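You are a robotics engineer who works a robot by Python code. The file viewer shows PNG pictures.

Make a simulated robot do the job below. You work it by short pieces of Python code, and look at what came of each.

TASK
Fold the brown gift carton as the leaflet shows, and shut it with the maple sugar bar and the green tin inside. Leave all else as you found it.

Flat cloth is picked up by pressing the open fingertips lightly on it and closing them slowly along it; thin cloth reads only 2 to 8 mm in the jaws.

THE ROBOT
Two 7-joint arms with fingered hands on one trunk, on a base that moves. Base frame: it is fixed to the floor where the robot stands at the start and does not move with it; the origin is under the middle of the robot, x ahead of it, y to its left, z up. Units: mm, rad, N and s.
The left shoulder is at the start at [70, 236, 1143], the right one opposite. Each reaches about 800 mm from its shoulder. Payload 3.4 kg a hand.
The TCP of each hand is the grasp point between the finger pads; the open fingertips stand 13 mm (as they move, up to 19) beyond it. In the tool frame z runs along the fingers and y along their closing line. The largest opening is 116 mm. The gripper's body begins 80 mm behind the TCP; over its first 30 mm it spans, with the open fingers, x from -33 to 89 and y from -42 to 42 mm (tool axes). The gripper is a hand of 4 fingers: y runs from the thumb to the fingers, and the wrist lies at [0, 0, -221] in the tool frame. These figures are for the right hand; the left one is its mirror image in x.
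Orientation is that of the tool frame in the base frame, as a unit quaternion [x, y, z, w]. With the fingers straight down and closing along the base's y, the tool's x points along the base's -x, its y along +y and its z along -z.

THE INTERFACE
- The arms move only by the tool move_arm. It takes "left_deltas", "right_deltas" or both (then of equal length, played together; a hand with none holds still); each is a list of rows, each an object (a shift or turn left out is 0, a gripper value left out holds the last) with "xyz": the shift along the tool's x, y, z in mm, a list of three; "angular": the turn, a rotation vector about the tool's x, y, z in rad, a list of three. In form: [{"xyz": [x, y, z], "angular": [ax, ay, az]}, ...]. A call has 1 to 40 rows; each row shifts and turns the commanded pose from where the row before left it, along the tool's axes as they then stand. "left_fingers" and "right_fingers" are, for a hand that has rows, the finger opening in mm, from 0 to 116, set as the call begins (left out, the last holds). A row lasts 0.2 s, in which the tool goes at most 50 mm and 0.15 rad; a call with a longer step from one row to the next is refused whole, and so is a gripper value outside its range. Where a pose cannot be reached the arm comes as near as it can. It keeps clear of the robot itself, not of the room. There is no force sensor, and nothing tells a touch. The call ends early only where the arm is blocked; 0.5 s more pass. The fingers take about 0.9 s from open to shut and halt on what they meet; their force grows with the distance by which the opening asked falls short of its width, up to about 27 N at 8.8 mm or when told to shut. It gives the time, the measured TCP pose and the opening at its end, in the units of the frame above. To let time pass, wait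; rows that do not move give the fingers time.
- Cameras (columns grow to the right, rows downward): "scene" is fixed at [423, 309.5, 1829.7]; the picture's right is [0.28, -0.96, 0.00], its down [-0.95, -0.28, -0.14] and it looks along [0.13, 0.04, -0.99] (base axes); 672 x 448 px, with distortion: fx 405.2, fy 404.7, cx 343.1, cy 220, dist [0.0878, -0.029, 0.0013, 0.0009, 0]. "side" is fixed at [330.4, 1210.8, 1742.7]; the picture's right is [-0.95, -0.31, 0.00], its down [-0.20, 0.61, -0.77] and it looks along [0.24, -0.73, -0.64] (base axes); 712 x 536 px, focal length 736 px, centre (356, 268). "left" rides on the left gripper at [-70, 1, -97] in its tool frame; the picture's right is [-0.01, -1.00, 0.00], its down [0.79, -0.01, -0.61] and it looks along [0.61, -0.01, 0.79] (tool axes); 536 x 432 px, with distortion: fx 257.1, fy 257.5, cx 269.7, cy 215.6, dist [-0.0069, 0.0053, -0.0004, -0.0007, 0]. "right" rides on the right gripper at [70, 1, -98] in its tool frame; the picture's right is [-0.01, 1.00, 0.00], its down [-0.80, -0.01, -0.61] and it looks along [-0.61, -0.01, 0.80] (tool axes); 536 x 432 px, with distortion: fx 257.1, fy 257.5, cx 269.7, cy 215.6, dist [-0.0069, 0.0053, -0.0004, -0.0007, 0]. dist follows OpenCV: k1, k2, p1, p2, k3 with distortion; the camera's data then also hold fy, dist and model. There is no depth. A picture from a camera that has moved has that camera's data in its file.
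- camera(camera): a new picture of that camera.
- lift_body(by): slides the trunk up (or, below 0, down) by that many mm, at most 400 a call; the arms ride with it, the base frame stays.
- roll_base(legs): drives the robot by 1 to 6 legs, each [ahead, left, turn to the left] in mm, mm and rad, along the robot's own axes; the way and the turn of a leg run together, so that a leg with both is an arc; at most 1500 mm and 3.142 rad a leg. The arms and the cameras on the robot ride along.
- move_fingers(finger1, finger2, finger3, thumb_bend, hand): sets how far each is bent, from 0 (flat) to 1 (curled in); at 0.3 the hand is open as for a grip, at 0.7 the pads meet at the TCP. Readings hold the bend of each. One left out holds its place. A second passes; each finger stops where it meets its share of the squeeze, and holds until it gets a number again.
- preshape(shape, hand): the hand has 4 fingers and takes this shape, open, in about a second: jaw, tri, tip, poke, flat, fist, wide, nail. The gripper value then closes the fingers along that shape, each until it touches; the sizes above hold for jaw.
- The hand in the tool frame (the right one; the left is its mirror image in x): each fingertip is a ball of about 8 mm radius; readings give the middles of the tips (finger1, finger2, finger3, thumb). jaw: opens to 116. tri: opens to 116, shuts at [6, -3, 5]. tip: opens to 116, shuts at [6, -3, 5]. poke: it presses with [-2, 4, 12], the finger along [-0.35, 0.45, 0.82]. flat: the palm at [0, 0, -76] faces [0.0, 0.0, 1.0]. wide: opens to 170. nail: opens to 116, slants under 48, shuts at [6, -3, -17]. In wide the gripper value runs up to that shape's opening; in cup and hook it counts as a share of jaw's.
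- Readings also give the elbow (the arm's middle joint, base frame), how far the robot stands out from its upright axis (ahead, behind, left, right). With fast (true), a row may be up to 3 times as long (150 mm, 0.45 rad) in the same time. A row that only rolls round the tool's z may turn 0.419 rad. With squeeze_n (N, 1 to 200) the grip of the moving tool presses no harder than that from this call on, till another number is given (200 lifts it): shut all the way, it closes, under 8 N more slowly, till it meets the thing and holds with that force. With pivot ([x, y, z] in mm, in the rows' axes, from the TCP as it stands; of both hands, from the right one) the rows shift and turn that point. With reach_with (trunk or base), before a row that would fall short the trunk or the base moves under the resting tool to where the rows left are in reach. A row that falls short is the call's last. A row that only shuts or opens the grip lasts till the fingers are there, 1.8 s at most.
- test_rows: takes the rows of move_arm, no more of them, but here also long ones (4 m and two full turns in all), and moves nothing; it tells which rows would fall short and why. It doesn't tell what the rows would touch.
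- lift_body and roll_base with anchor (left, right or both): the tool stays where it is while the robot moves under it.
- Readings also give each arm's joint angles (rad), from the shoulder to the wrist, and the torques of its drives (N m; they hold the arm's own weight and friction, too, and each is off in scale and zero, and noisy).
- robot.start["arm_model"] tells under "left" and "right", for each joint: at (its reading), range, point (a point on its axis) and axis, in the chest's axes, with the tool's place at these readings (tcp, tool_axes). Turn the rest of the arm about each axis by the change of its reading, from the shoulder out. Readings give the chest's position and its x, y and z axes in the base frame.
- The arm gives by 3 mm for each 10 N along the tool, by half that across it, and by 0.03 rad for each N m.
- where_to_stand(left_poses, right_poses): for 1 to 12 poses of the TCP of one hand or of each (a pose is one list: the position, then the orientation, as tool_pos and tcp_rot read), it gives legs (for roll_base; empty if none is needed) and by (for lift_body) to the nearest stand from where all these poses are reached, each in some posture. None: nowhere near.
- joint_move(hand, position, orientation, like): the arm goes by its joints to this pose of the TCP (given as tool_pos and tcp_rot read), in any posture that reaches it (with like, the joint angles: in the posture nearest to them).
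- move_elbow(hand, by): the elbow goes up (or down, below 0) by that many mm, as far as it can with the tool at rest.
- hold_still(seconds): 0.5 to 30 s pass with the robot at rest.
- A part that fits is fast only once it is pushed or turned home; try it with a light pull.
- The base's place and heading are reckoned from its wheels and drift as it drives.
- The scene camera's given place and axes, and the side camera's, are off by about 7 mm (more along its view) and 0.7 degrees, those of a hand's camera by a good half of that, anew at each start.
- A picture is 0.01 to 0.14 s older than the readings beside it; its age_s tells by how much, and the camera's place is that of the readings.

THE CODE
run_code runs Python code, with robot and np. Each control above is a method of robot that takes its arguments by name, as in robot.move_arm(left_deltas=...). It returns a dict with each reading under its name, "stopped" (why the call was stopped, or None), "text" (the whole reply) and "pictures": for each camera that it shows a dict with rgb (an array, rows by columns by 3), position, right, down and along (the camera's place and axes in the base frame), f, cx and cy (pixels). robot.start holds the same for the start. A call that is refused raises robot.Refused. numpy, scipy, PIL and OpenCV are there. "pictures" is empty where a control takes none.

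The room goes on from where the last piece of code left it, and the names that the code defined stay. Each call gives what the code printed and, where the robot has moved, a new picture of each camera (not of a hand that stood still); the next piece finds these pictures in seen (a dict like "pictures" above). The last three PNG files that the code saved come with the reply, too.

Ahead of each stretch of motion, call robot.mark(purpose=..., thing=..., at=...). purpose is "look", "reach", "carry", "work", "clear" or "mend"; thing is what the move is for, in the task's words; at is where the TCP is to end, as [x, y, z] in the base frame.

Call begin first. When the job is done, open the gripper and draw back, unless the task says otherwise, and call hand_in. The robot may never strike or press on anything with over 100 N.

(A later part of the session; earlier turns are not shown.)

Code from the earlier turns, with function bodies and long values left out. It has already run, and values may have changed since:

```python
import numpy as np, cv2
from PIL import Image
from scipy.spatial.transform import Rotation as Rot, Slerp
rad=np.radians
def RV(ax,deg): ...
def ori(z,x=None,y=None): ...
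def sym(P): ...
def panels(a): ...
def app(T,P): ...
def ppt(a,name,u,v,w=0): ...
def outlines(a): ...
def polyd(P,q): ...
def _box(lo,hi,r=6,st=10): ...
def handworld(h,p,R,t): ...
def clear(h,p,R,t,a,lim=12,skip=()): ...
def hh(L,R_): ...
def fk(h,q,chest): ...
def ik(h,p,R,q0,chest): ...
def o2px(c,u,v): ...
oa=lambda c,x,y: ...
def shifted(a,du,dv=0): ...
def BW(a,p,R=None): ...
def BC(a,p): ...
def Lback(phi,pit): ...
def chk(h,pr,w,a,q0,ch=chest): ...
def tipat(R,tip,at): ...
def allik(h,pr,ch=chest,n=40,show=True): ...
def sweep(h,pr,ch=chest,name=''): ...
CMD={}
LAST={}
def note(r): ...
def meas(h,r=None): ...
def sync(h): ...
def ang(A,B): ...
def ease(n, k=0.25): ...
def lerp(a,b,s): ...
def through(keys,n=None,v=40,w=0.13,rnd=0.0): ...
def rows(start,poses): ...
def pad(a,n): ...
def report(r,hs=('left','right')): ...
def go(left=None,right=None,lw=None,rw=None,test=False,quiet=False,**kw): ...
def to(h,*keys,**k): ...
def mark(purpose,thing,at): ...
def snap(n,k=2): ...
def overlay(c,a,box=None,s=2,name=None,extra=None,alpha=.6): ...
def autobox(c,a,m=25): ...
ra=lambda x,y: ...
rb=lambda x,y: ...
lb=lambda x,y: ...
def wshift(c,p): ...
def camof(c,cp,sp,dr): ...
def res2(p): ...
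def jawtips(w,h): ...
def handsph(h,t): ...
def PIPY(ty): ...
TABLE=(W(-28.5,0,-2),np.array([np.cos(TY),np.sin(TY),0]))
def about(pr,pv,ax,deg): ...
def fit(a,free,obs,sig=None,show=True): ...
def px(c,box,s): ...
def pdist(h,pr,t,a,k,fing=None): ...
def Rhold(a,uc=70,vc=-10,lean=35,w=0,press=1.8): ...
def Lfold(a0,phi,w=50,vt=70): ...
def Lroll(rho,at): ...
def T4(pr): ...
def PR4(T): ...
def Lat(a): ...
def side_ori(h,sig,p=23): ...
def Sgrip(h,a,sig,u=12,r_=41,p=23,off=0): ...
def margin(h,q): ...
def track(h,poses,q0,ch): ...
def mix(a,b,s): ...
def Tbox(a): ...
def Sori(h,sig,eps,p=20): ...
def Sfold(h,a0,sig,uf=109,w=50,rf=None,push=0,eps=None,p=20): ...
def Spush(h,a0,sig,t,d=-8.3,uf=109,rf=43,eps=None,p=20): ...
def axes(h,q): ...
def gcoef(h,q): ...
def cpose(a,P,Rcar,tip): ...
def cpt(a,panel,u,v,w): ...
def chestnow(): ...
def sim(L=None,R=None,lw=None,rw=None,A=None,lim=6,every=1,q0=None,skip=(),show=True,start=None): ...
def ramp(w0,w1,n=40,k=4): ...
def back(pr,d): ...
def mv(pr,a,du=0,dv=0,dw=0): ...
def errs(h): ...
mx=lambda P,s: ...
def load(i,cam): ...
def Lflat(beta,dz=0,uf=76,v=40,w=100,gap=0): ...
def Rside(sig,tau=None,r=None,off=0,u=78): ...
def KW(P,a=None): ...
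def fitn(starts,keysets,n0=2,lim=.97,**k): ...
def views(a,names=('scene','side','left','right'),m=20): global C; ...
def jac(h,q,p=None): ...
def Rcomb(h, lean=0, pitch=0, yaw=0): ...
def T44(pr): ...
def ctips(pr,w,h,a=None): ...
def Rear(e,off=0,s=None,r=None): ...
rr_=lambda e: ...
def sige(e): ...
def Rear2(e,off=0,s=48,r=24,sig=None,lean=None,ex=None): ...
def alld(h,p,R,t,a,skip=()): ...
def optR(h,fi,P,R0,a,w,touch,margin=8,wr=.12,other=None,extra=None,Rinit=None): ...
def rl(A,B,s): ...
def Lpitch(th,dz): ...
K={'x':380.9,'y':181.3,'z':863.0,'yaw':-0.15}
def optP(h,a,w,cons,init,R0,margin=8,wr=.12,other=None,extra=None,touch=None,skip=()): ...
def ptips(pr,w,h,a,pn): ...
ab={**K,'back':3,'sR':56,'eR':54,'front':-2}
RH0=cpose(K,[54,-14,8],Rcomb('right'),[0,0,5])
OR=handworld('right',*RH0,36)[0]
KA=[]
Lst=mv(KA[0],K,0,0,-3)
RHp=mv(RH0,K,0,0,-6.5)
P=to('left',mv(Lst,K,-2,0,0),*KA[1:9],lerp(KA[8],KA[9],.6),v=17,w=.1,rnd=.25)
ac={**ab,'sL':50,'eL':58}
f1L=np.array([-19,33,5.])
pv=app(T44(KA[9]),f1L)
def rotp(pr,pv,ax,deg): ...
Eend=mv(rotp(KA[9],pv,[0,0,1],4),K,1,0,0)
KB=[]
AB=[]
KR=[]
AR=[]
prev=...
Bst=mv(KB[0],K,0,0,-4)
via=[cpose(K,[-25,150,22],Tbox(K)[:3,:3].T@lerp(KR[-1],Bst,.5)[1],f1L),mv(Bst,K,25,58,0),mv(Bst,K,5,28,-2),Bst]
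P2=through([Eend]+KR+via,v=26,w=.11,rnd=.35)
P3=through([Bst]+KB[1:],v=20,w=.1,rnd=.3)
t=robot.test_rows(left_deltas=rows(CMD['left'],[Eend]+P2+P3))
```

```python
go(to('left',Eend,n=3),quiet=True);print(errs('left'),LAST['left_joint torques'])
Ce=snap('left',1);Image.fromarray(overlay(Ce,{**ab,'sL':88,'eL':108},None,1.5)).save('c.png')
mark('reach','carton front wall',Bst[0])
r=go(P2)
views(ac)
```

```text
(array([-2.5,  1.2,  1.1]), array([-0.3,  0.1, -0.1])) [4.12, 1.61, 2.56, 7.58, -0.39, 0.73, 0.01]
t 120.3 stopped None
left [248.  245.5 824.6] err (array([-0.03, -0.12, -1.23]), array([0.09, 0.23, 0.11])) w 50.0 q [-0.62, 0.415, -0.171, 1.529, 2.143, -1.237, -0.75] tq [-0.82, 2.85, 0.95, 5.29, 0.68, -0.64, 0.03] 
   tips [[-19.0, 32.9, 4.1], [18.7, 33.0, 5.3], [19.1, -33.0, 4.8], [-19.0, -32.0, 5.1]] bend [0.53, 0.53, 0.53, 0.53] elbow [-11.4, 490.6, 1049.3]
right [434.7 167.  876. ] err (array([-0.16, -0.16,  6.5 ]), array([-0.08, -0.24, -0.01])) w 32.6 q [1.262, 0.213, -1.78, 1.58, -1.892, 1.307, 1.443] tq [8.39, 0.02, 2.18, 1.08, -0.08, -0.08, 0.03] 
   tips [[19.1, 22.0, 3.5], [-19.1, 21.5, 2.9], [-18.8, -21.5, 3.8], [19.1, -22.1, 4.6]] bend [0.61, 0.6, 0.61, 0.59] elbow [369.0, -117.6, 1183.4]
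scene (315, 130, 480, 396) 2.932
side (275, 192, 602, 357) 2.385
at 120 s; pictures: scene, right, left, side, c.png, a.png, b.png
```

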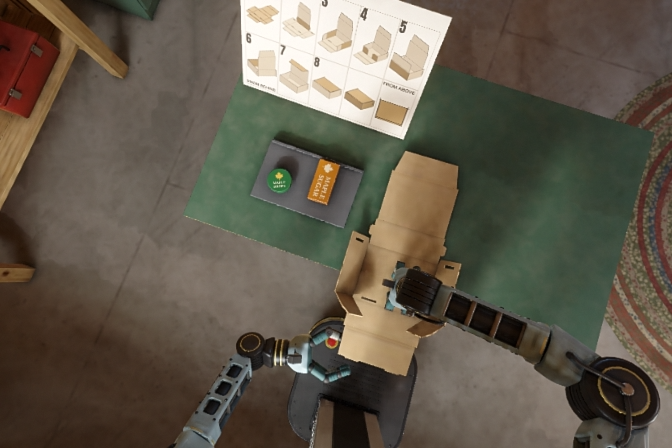

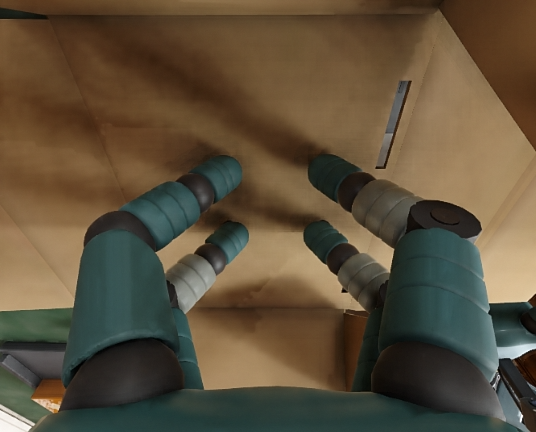

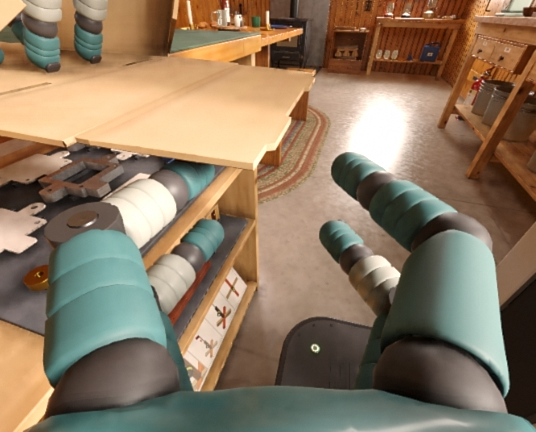

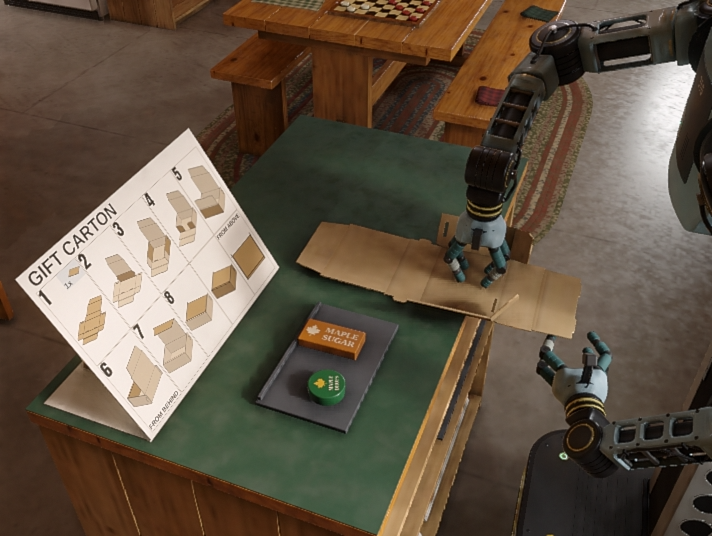

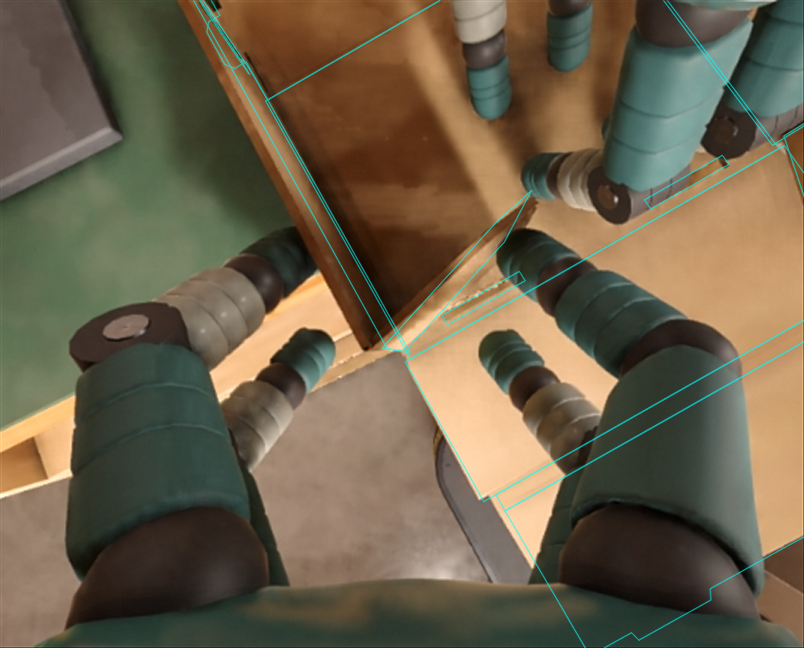

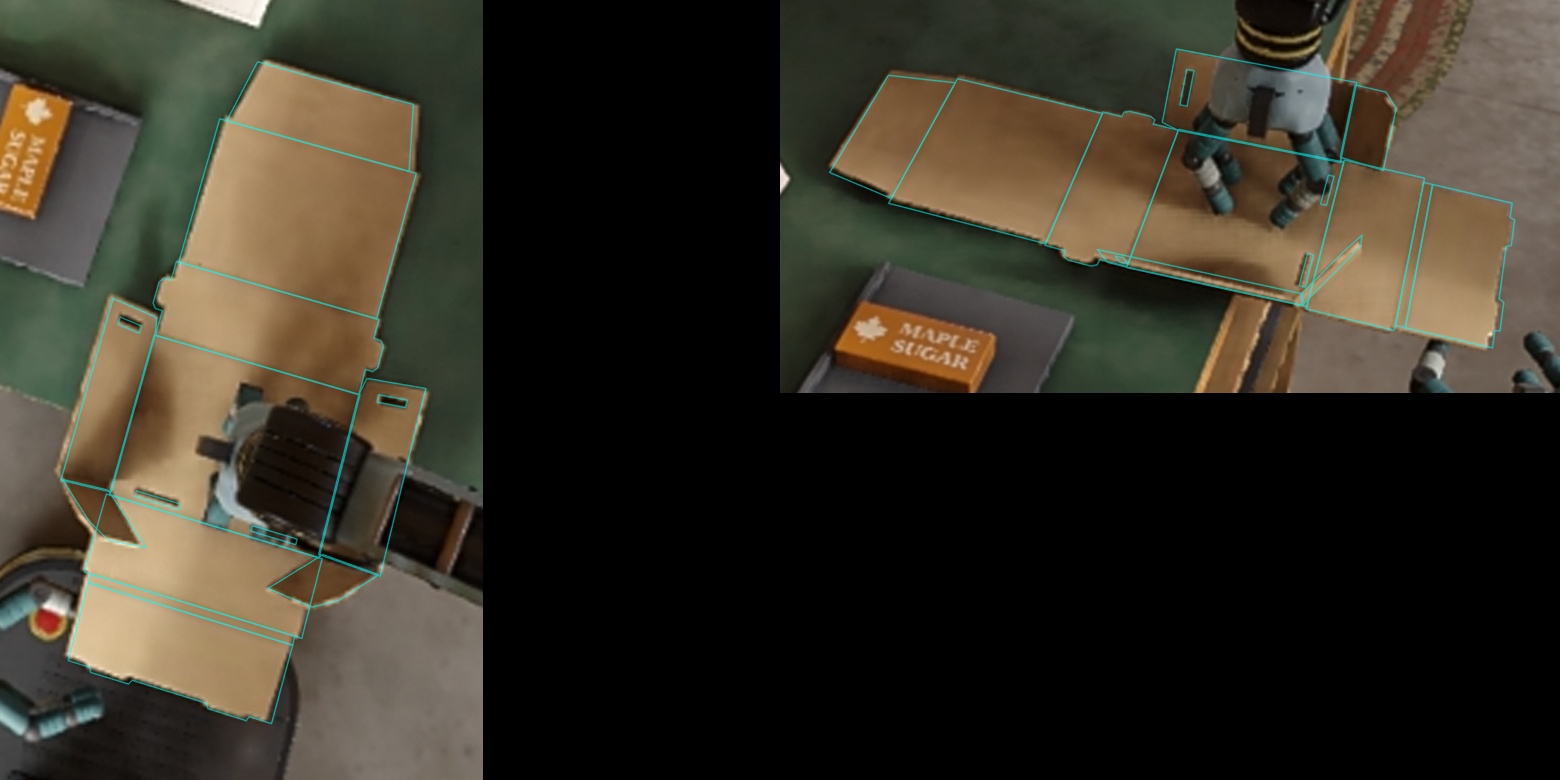

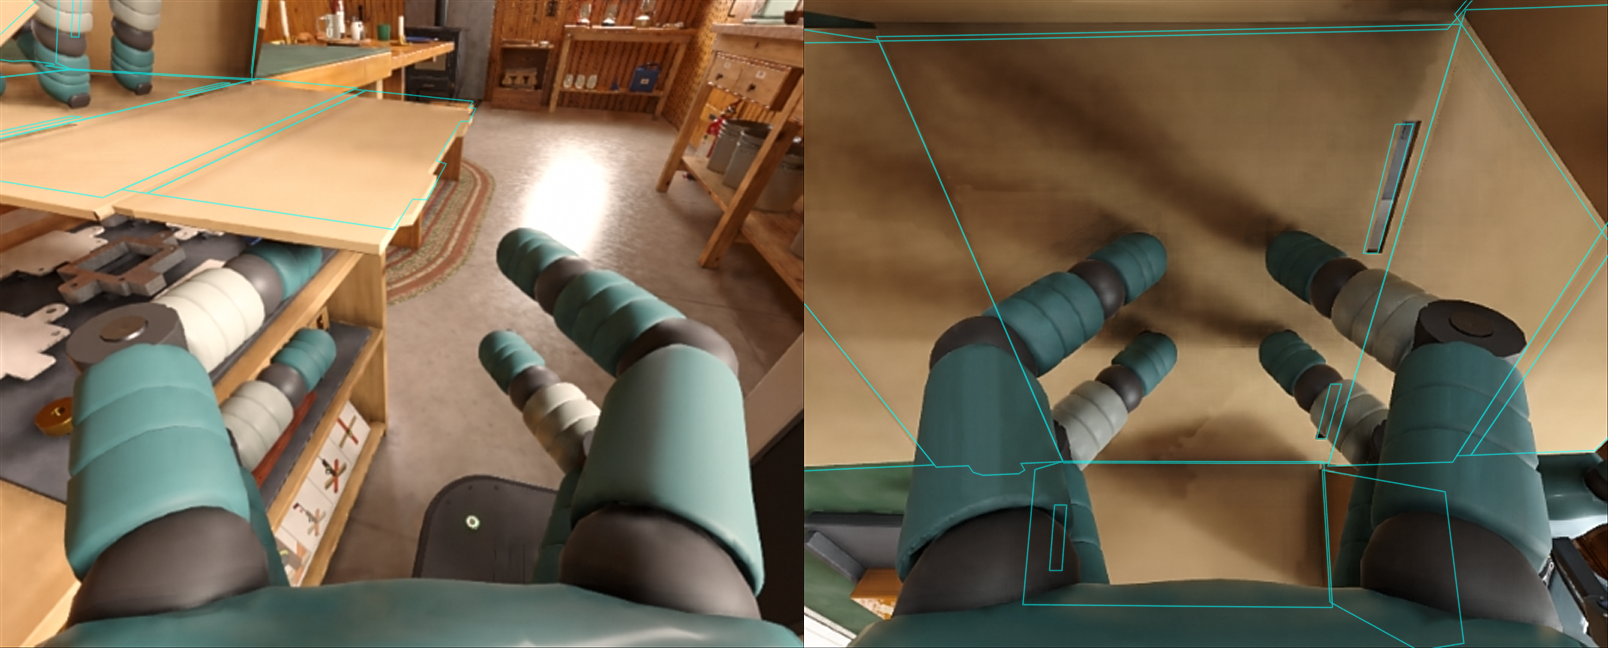

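```python
P3=to('left',*KB[1:],v=18,w=.1,rnd=.3)
mark('work','carton front wall',P3[-1][0])
r=go(P3)
views({**ac,'sL':48,'front':80,'eL':84,'eR':84})
```

```text
t 122.8 stopped None
left [315.  248.7 939.1] err (array([-2.62, -1.09, -1.15]), array([-0.17,  0.11,  0.01])) w 49.9 q [-0.714, 0.764, -0.073, 2.194, 1.881, -0.817, -0.045] tq [2.14, 3.49, 2.99, 6.57, 0.67, 0.16, 0.08] 
   tips [[-19.0, 32.9, 4.1], [18.7, 33.0, 5.3], [19.1, -33.0, 4.8], [-19.0, -32.0, 5.1]] bend [0.53, 0.53, 0.53, 0.53] elbow [4.2, 571.1, 1106.8]
right [434.8 167.1 876. ] err (array([-0.06, -0.06,  6.5 ]), array([-0.08, -0.24, -0.01])) w 32.6 q [1.26, 0.213, -1.782, 1.578, -1.894, 1.306, 1.443] tq [7.91, -1.04, 2.21, 0.7, -0.02, -0.05, 0.02] 
   tips [[19.1, 22.0, 3.5], [-19.1, 21.5, 2.9], [-18.8, -21.5, 3.8], [19.1, -22.1, 4.6]] bend [0.61, 0.6, 0.61, 0.59] elbow [367.7, -118.9, 1184.0]
scene (314, 130, 480, 357) 3.436
side (275, 187, 553, 341) 2.806
at 123 s; pictures: scene, left, side, a.png, b.png
```

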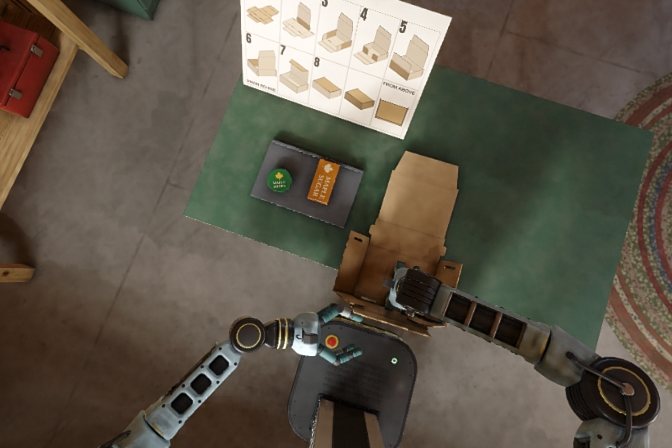

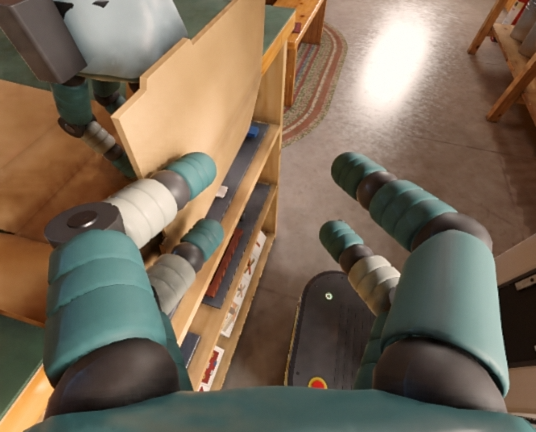

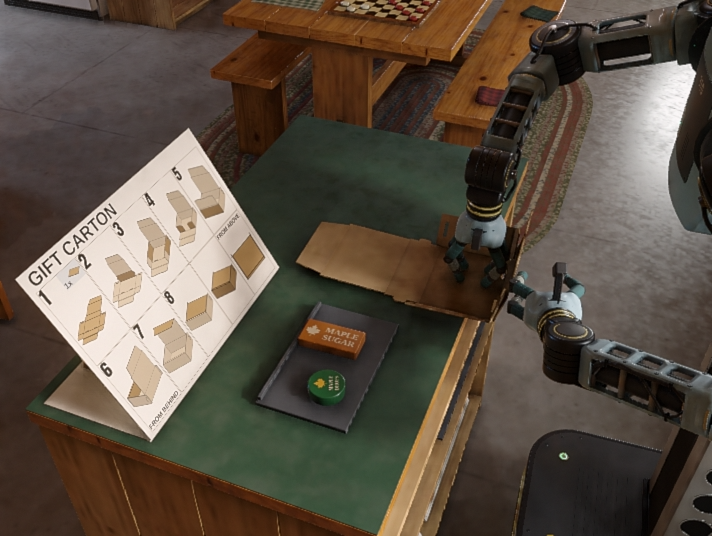

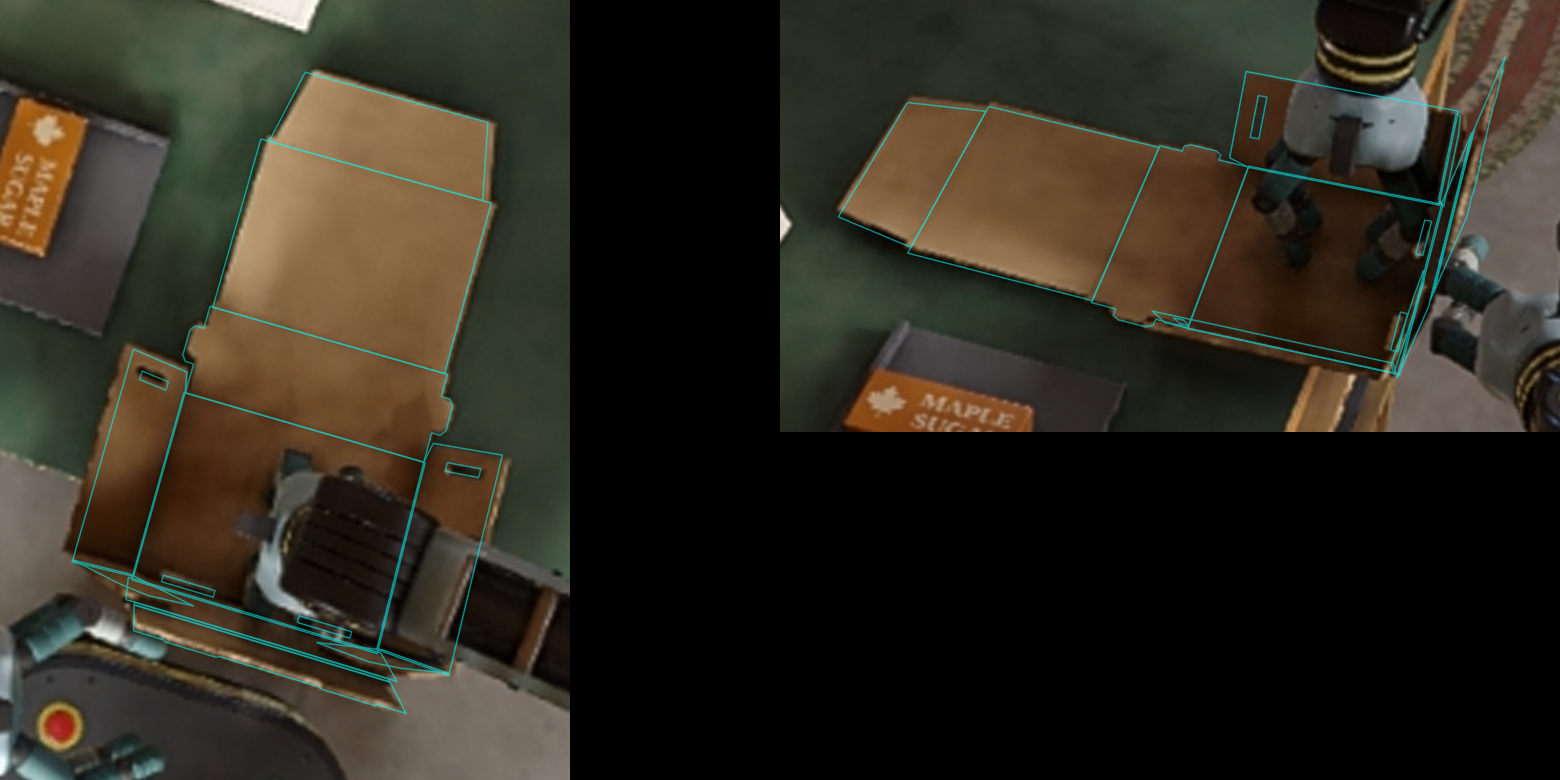

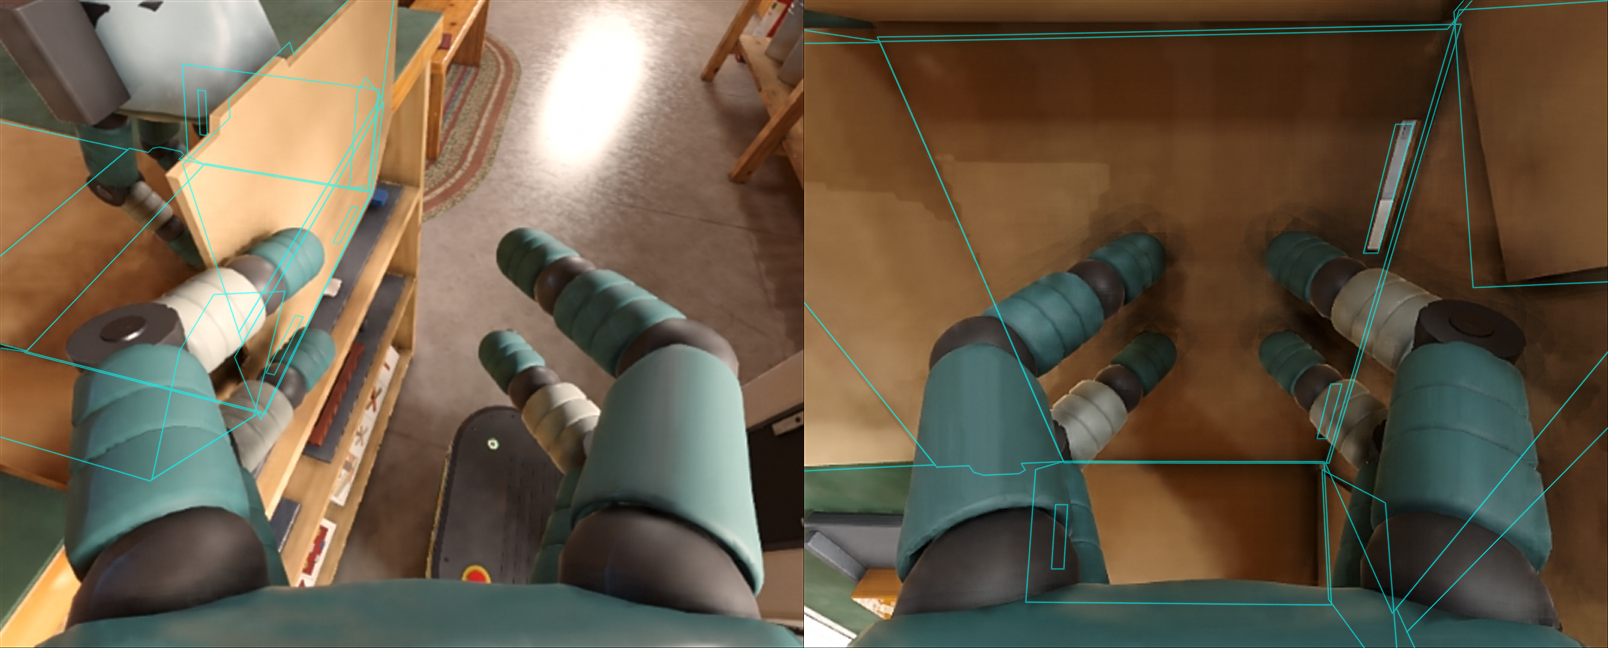

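```python
K={'x':381.0,'y':181.0,'z':863.0,'yaw':-0.4}
ad={**K,'sL':46,'sR':54,'eL':56,'eR':56,'front':42,'back':3.3,'edge':43}
def Rback(a,gam,iot):
    Tb=panels(a)['back'][:3,:3];g,i=rad(gam),rad(iot)
    return Tb@ori([-np.sin(i)*np.cos(g),-np.cos(i)*np.cos(g),-np.sin(g)],y=[0,0,-1])
WB=20;fB=jawtips(WB,'left')
def rockp(pr,deg):
    e=np.cross([0,0,1.],TABLE[1]);return rotp(pr,TABLE[0],e,-deg)
print(ctips(rockp(RHp,9),30,'right'))
KK=[];AK=[];prev=None
for rock,b,gam,iot,r2,v2,dw in [(9,3.3,34,0,48,97,0),(9,6,33,0,46,82,0),(9,16,28,2,44,73,0),(5,34,17,8,40,71,0),(0,54,6,13,37,70,0),(0,68,0,15,35,70,0),(0,80,0,15,35,70,0),(0,91,0,15,35,70,0)]:
    a={**ad,'rock':rock,'back':b};R0=Rback(a,gam,iot)
    wz=-3-6-np.interp(gam,[0,34],[0,5.5])
    cons=[(1,'back',[131+r2,v2,wz],[.4,.6,1.5])]
    init=cpose(a,cpt(a,'back',131+r2,v2,wz),R0,fB[1])
    prev=optP('left',a,WB,cons,init,R0,other=OR,touch={i:['back','lid'] for i in range(4)},margin=6,wr=.3,skip=('back','lid'));KK.append(prev);AK.append(a)
    print(b,np.degrees(Rot.from_matrix(Tbox(a)[:3,:3].T@prev[1]@R0.T).as_rotvec()).round(),(ptips(prev,WB,'left',a,'back')-[131,0,0]).round().tolist())
q=sim(KK,None,WB,30,AK,lim=7,q0={'left':np.array([.9,.5,-.9,1.1,2.1,-1.5,-.3]),'right':np.array(LAST['right_joint angles'])})
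```

```text
[[31.0, -33.0, -0.0], [30.0, 5.0, -0.0], [76.0, 6.0, 7.0], [76.0, -32.0, 7.0]]
3.3 [11.  0. -2.] [[88.0, 95.0, -14.0], [50.0, 97.0, -14.0], [49.0, 71.0, 11.0], [87.0, 70.0, 11.0]]
6 [ 7.  0. -1.] [[85.0, 80.0, -14.0], [47.0, 81.0, -14.0], [46.0, 58.0, 14.0], [84.0, 57.0, 13.0]]
16 [-0. -0. -0.] [[82.0, 72.0, -14.0], [44.0, 73.0, -14.0], [43.0, 56.0, 18.0], [81.0, 55.0, 18.0]]
34 [ 0. -0.  0.] [[78.0, 66.0, -12.0], [40.0, 71.0, -12.0], [38.0, 61.0, 23.0], [76.0, 55.0, 23.0]]
54 [0. 0. 0.] [[74.0, 62.0, -10.0], [37.0, 70.0, -10.0], [36.0, 66.0, 26.0], [73.0, 58.0, 26.0]]
68 [-0. -0. -0.] [[72.0, 60.0, -9.0], [35.0, 70.0, -9.0], [35.0, 70.0, 27.0], [72.0, 60.0, 27.0]]
80 [2. 2. 0.] [[72.0, 59.0, -10.0], [36.0, 70.0, -9.0], [37.0, 69.0, 27.0], [74.0, 58.0, 26.0]]
91 [6. 5. 1.] [[73.0, 56.0, -12.0], [38.0, 70.0, -9.0], [41.0, 69.0, 27.0], [76.0, 55.0, 24.0]]
 0 L q[0.8 0.7 -1.1 1.3 1.8 -0.9 1.6] ['back:f3t 3.4(in)', 'lid:f4t 3.1(in)', 'TABLE:f2t 4.7', 'tray:f2p 11.4']
 1 L q[0.8 0.7 -1.1 1.3 1.9 -0.9 1.5] ['back:f2d -5.3(out)', 'lid:f1d -0.5(out)', 'TABLE:f2t 6.2', 'tray:f2p 11.9']
 2 L q[0.6 0.7 -0.9 1.2 2.1 -0.9 1.1] ['back:f2m -6.4(out)', 'lid:f1d -2.7(out)', 'tray:f2p 14.0']
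 3 L q[0.6 0.6 -0.8 1.1 2.2 -1.1 0.7] ['back:f2m -4.4(out)', 'lid:f1m -3.7(out)', 'tray:f2p 14.4']
 4 L q[0.6 0.5 -0.8 0.9 2.2 -1.4 0.3] ['back:f2m -2.2(out)', 'lid:f1m -2.2(out)']
 5 L q[0.6 0.5 -0.8 1.0 2.2 -1.4 0.1] ['back:f2m -1.0(out)', 'lid:f1t -1.0(out)']
 6 L q[0.5 0.6 -0.7 1.2 2.1 -1.3 0.0] ['back:f2m -1.1(out)', 'lid:f1m 0.3(out)', 'sL:f3p 5.5(in)']
 7 L q[0.4 0.7 -0.7 1.3 2.1 -1.2 -0.0] ['back:f2t -1.0(out)', 'lid:f1t 2.3(out)', 'sL:f3p 5.0(in)'] HH(31.5, 'f4t', 'f3p')
at 123 s; pictures: none, as the robot has not moved
```

```python
WB=28;fB=jawtips(WB,'left')
KK=[];AK=[]
for rock,b,gam,iot,r2,v2 in [(10,3.3,38,0,50,98),(10,8,37,0,49,82),(10,18,30,3,47,73),(6,35,17,10,45,70),(0,54,6,16,43,69),(0,68,0,18,42,69),(0,80,0,18,42,69),(0,91,0,18,42,69)]:
    a={**ad,'rock':rock,'back':b};R0=Rback(a,gam,iot)
    wz=-3-6.5-np.interp(gam,[0,20,38],[0,5,4.5])
    KK.append(cpose(a,cpt(a,'back',131+r2,v2,wz),R0,fB[1]));AK.append(a)
q=sim(KK,None,WB,30,AK,lim=7,q0={'left':np.array([.9,.5,-.9,1.1,2.1,-1.5,1.3]),'right':np.array(LAST['right_joint angles'])})
Lc0=CMD['left']
Kpre=mv(back(KK[0],10),K,0,8,4)
vB=[KB[5],KB[4],mv(KB[4],K,-14,18,-9),mv(KB[4],K,-10,55,0),(KW([-20,165,100]),lerp(KB[4],Kpre,.3)[1]),(KW([120,150,95]),lerp(KB[4],Kpre,.8)[1]),mv(back(KK[0],35),K,0,8,8),Kpre]
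P4=to('left',*vB,v=38,w=.12,rnd=.45)
Pr=[CMD['right']]*(len(P4)-7)+through([RHp]+[rockp(RHp,d) for d in (2.5,5,7.5,10)],n=7)
AS=[{**ad,'front':45}]*(len(P4)-7)+[{**ad,'rock':10*s} for s in ease(7)]
q=sim(P4,Pr,ramp(50,WB,k=2),30,AS,lim=8,skip=('base',))
t=go(P4+through([Kpre]+KK[:6],v=15,w=.1),Pr,test=True)
```

```text
0 L q[0.7 0.7 -0.9 1.2 1.9 -1.0 1.5] ['back:f2d 5.6(out)', 'tray:f2p 8.5']
 1 L q[0.6 0.7 -0.9 1.3 1.9 -0.9 1.4] ['back:f2d -3.2(out)', 'lid:f1d 1.1(out)', 'tray:f2p 14.5']
 2 L q[0.6 0.7 -0.8 1.3 2.0 -0.9 1.2] ['back:f2m -6.2(out)', 'lid:f1d -3.1(out)']
 3 L q[0.6 0.6 -0.7 1.1 2.1 -1.2 0.7] ['back:f2m -2.3(out)', 'lid:f1m -2.4(out)']
 4 L q[0.6 0.5 -0.7 0.9 2.1 -1.4 0.4] ['back:f2m -1.0(out)', 'lid:f1m -1.2(out)']
 5 L q[0.6 0.5 -0.7 1.0 2.1 -1.4 0.2] ['back:f2t -0.5(out)', 'lid:f1m -0.5(out)']
 6 L q[0.5 0.6 -0.7 1.2 2.1 -1.3 0.1] ['back:f2t -0.5(out)', 'lid:f1m -0.5(out)'] HH(34.6, 'f4t', 'body')
 7 L q[0.4 0.6 -0.6 1.4 2.0 -1.2 -0.1] ['back:f2t -0.5(out)', 'lid:f1m -0.5(out)', 'sL:f3p 1.3(in)'] HH(31.7, 'f4t', 'f3p')
 0 L q[-0.7 0.7 -0.1 2.2 1.9 -0.8 -0.1] ['eL:f2t 3.3(out)', 'front:f2t 1.3(in)', 'ridge:f2t -0.2(in)', 'inner:f4d -4.0(out)'] R q[1.2 0.2 -1.8 1.6 -1.9 1.3 1.4] ['TABLE:f3t -4.5']
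 1 L q[-0.8 0.7 -0.1 2.2 1.9 -0.9 -0.2] ['ridge:f2t 6.4(out)', 'inner:f2d 3.8(out)'] R q[1.2 0.2 -1.8 1.6 -1.9 1.3 1.4] ['TABLE:f3t -4.5']
 2 L q[-0.9 0.7 -0.0 2.1 2.0 -0.9 -0.3] ['inner:f1d 1.7(out)'] R q[1.2 0.2 -1.8 1.6 -1.9 1.3 1.4] ['TABLE:f3t -4.5']
 3 L q[-0.9 0.6 0.1 2.1 2.0 -1.1 -0.3] [] R q[1.2 0.2 -1.8 1.6 -1.9 1.3 1.4] ['TABLE:f3t -4.5']
 4 L q[-0.9 0.7 0.2 2.1 2.1 -1.0 -0.2] [] R q[1.2 0.2 -1.8 1.6 -1.9 1.3 1.4] ['TABLE:f3t -4.5']
 5 L q[-0.8 0.8 0.2 2.1 2.1 -1.0 0.1] [] R q[1.2 0.2 -1.8 1.6 -1.9 1.3 1.4] ['TABLE:f3t -4.5']
 6 L q[-0.8 0.9 0.2 2.1 2.1 -1.0 0.3] [] R q[1.2 0.2 -1.8 1.6 -1.9 1.3 1.4] ['TABLE:f3t -4.5']
 7 L q[-0.6 1.0 0.1 2.1 2.1 -0.9 0.4] [] R q[1.2 0.2 -1.8 1.6 -1.9 1.3 1.4] ['TABLE:f3t -4.5']
 8 L q[-0.5 1.0 0.0 2.0 2.1 -0.9 0.6] [] R q[1.2 0.2 -1.8 1.6 -1.9 1.3 1.4] ['TABLE:f3t -4.5']
 9 L q[-0.3 1.0 -0.1 2.0 2.0 -0.9 0.8] [] R q[1.2 0.2 -1.8 1.6 -1.9 1.3 1.4] ['TABLE:f3t -4.5']
10 L q[-0.1 1.0 -0.2 1.9 2.0 -0.9 1.0] [] R q[1.3 0.2 -1.8 1.6 -1.9 1.3 1.4] ['TABLE:f3t -4.1']
11 L q[0.1 1.0 -0.3 1.8 1.9 -1.0 1.2] [] R q[1.3 0.2 -1.8 1.6 -1.9 1.3 1.5] ['TABLE:f3t -3.1']
12 L q[0.2 0.9 -0.4 1.7 1.8 -1.1 1.4] [] R q[1.3 0.2 -1.8 1.6 -2.0 1.3 1.5] ['TABLE:f3t -2.1']
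13 L q[0.4 0.8 -0.5 1.5 1.7 -1.1 1.5] [] R q[1.3 0.2 -1.8 1.6 -2.0 1.3 1.5] ['TABLE:f3t -1.1']
14 L q[0.5 0.7 -0.6 1.4 1.7 -1.2 1.5] [] R q[1.3 0.2 -1.8 1.7 -2.0 1.3 1.6] ['TABLE:f3t -0.2']
15 L q[0.5 0.6 -0.6 1.3 1.7 -1.2 1.5] [] R q[1.3 0.2 -1.8 1.7 -2.1 1.3 1.6] ['TABLE:f3t 0.8']
16 L q[0.5 0.6 -0.6 1.3 1.7 -1.2 1.5] [] R q[1.3 0.2 -1.9 1.7 -2.1 1.3 1.6] ['TABLE:f3t 1.2']
33 rows: every row is in reach
left fingertips at the last pose, as now bent (base frame): [[559.0, 238.0, 927.0], [545.0, 249.0, 893.0], [484.0, 249.0, 918.0], [498.0, 237.0, 951.0]]
right fingertips at the last pose, as now bent (base frame): [[412.0, 148.0, 866.0], [412.0, 186.0, 866.0], [455.0, 186.0, 872.0], [455.0, 148.0, 873.0]]
at 123 s; pictures: scene, side
```

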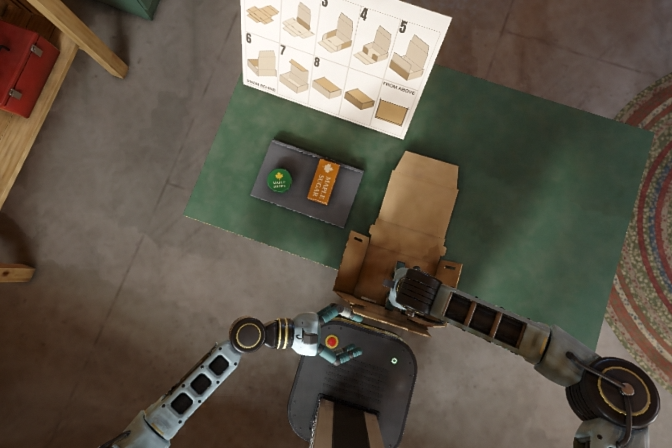

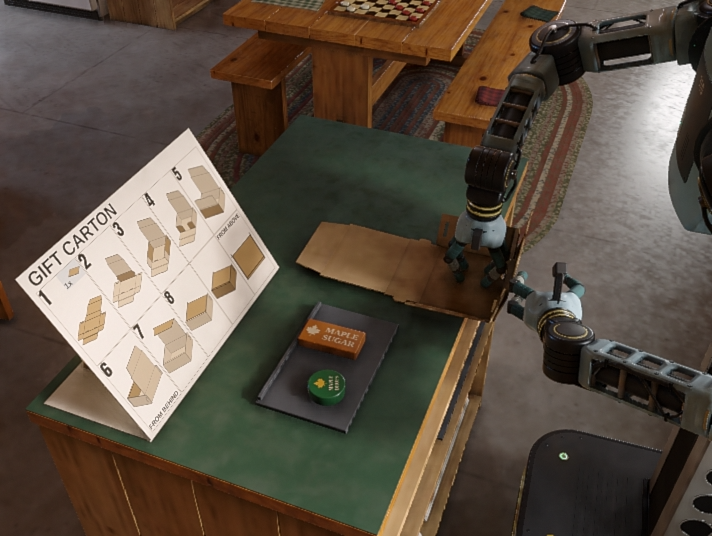

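```python
RHq=mv(RH0,K,0,0,-5)
Pr=[CMD['right']]*(len(P4)-8)+through([RHp]+[rockp(RHq,d) for d in (2.5,5,7.5,10)],n=8)
mark('reach','carton back wall',P4[-1][0])
r=go(P4,Pr,lw=WB)
views({**ad,'rock':10})
```

```text
t 126.9 stopped None
left [573.3 285.4 912.2] err (array([-1.94,  1.48,  1.85]), array([-0.06,  0.1 ,  0.06])) w 28.6 q [0.579, 0.67, -0.723, 1.306, 1.756, -1.094, 1.515] tq [11.36, 3.72, 4.82, 4.89, 0.55, 0.08, 0.05] 
   tips [[-18.8, 22.2, 4.9], [18.7, 22.2, 4.1], [18.9, -21.2, 4.3], [-19.4, -21.6, 5.3]] bend [0.6, 0.61, 0.61, 0.6] elbow [251.9, 538.2, 1095.3]
right [432.5 167.3 877.8] err (array([-0.46,  0.03,  4.92]), array([-0.08,  0.09,  0.22])) w 33.5 q [1.299, 0.216, -1.861, 1.721, -2.082, 1.295, 1.642] tq [9.38, -0.47, 3.92, 1.44, -0.16, -0.65, 0.02] 
   tips [[19.1, 22.0, 3.5], [-19.1, 21.5, 2.9], [-19.4, -23.8, 4.4], [18.8, -24.0, 3.9]] bend [0.61, 0.61, 0.59, 0.58] elbow [369.3, -117.2, 1191.9]
scene (313, 126, 483, 394) 2.91
side (278, 179, 598, 344) 2.438
at 127 s; pictures: scene, right, left, side, a.png, b.png
```

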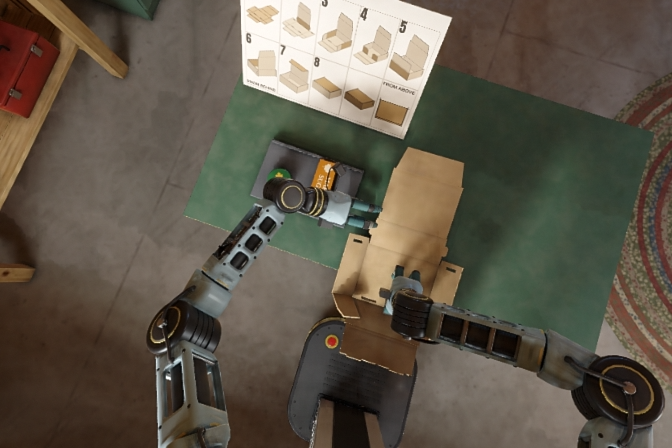

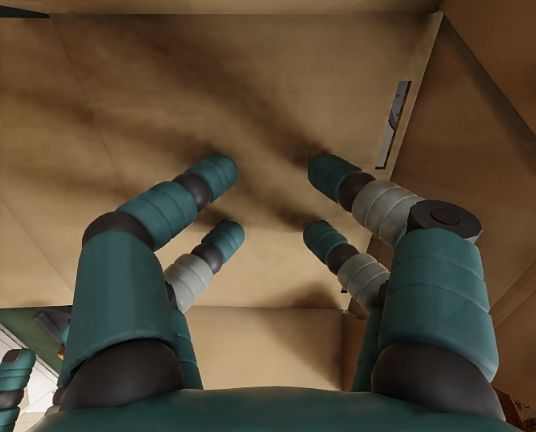

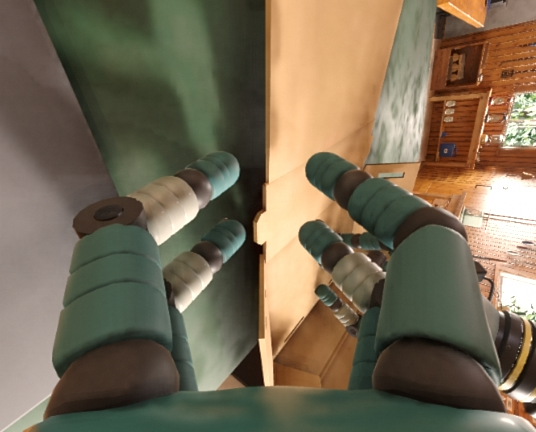

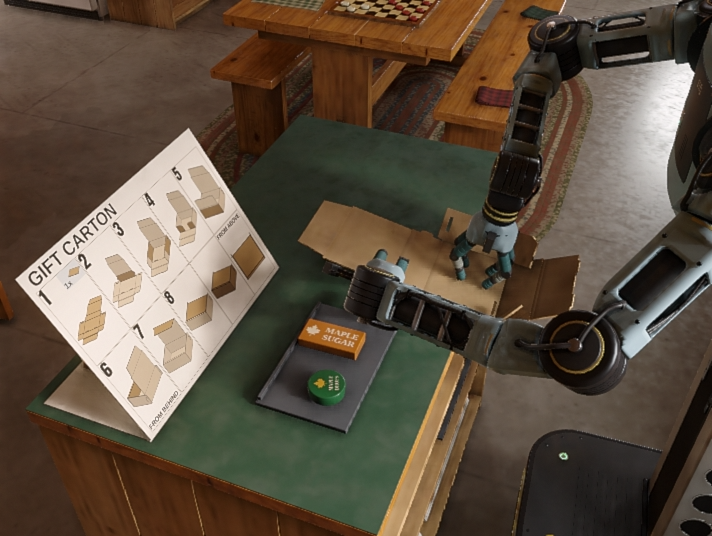

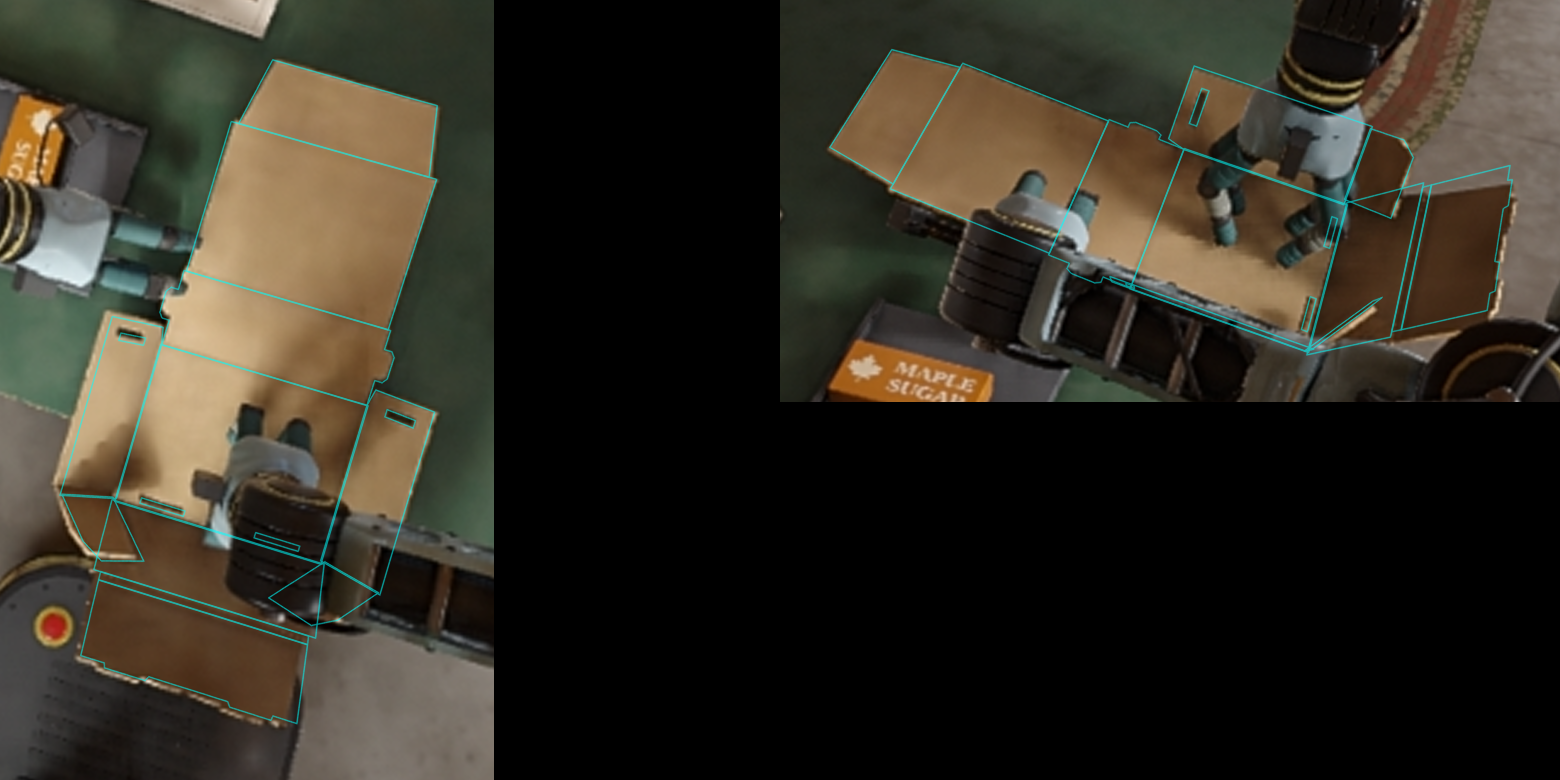

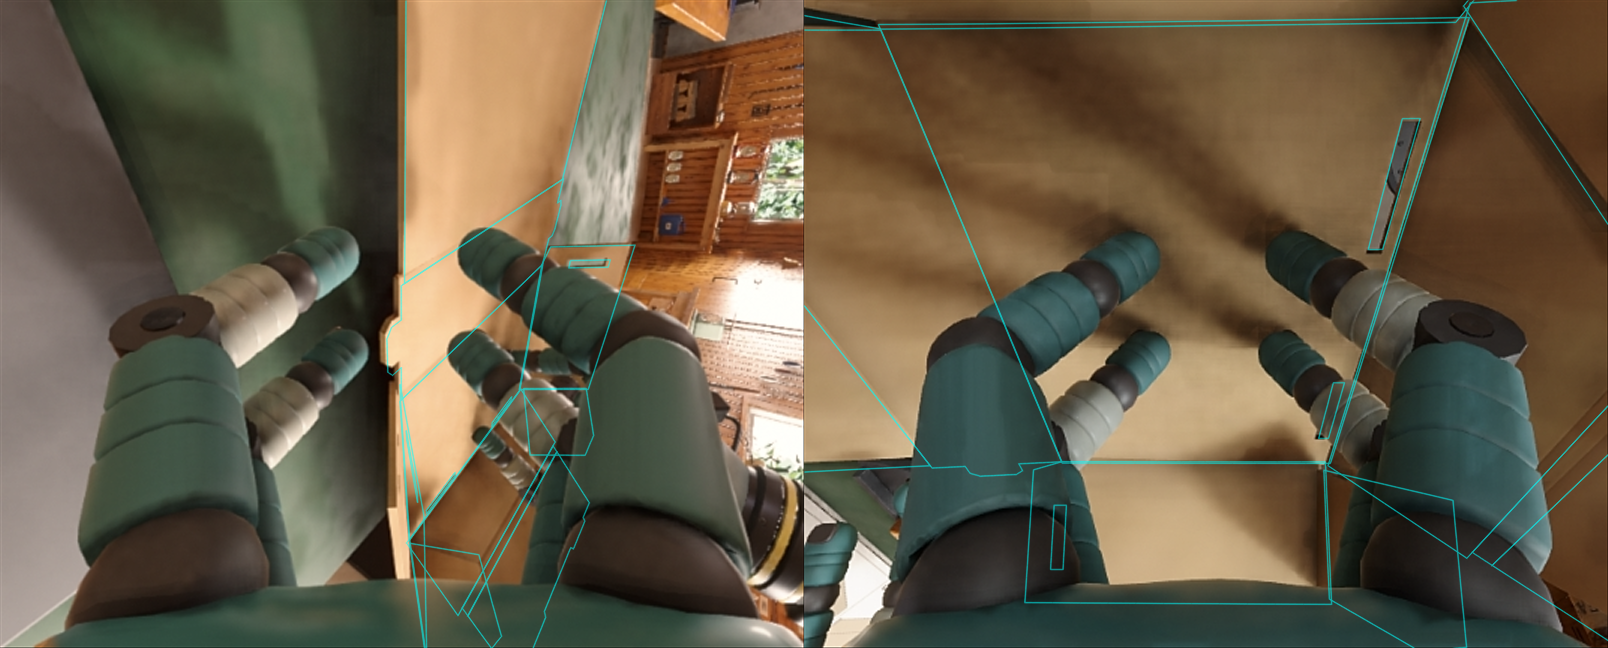

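```python
def both(KL,KR_,v=20,w=.1,states=None):
    c=np.r_[0,np.cumsum([max(max(np.linalg.norm(b[0]-a[0])/v,ang(a[1],b[1])/w) for a,b in ((KL[i],KL[i+1]),(KR_[i],KR_[i+1])))+1e-6 for i in range(len(KL)-1)])]
    n=max(1,int(np.ceil(c[-1])))
    while np.diff(np.r_[0,ease(n)]).max()*c[-1]>1.02: n+=1
    A,B,S=[],[],[]
    for s in ease(n):
        x=np.interp(s*c[-1],c,np.arange(len(c)));i=min(int(x),len(KL)-2);A.append(lerp(KL[i],KL[i+1],x-i));B.append(lerp(KR_[i],KR_[i+1],x-i))
        if states: S.append({k:states[i].get(k,0)+(states[i+1].get(k,0)-states[i].get(k,0))*(x-i) for k in {**states[i],**states[i+1]}})
    return (A,B,S) if states else (A,B)
KLs=[CMD['left']]+KK[:6];KRs=[CMD['right']]+[rockp(RHq,d) for d in (10,10,10,6,0,0)]
PL,PR=both(KLs,KRs,v=14,w=.1)
mark('work','carton back wall',PL[-1][0])
r=go(PL,PR)
ad.update(sL=41,front=37)
views({**ad,'back':68})
```

```text
t 130.8 stopped None
left [523.6 245.7 923.7] err (array([ 0.57, -2.19, -0.49]), array([ 0.03, -0.02,  0.25])) w 28.6 q [0.518, 0.476, -0.56, 1.066, 1.957, -1.447, 0.232] tq [10.93, 1.66, 3.32, 5.34, 0.95, -0.72, 0.01] 
   tips [[-18.8, 22.2, 4.9], [18.8, 23.0, 4.1], [18.9, -21.2, 4.3], [-19.4, -21.6, 5.3]] bend [0.6, 0.6, 0.61, 0.6] elbow [256.3, 496.7, 1066.7]
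right [434.3 168.6 876.3] err (array([-0.56,  1.44,  5.3 ]), array([-0.  , -0.49,  0.15])) w 34.0 q [1.276, 0.209, -1.796, 1.593, -1.888, 1.3, 1.461] tq [7.82, -1.83, 2.86, 2.02, 0.29, -0.73, 0.01] 
   tips [[18.3, 22.5, 4.7], [-18.7, 23.3, 3.8], [-19.4, -23.8, 4.4], [18.8, -24.0, 3.9]] bend [0.6, 0.6, 0.59, 0.58] elbow [369.0, -116.1, 1186.9]
scene (312, 172, 488, 393) 3.529
side (357, 121, 596, 341) 3.264
at 131 s; pictures: scene, right, left, side, a.png, b.png
```

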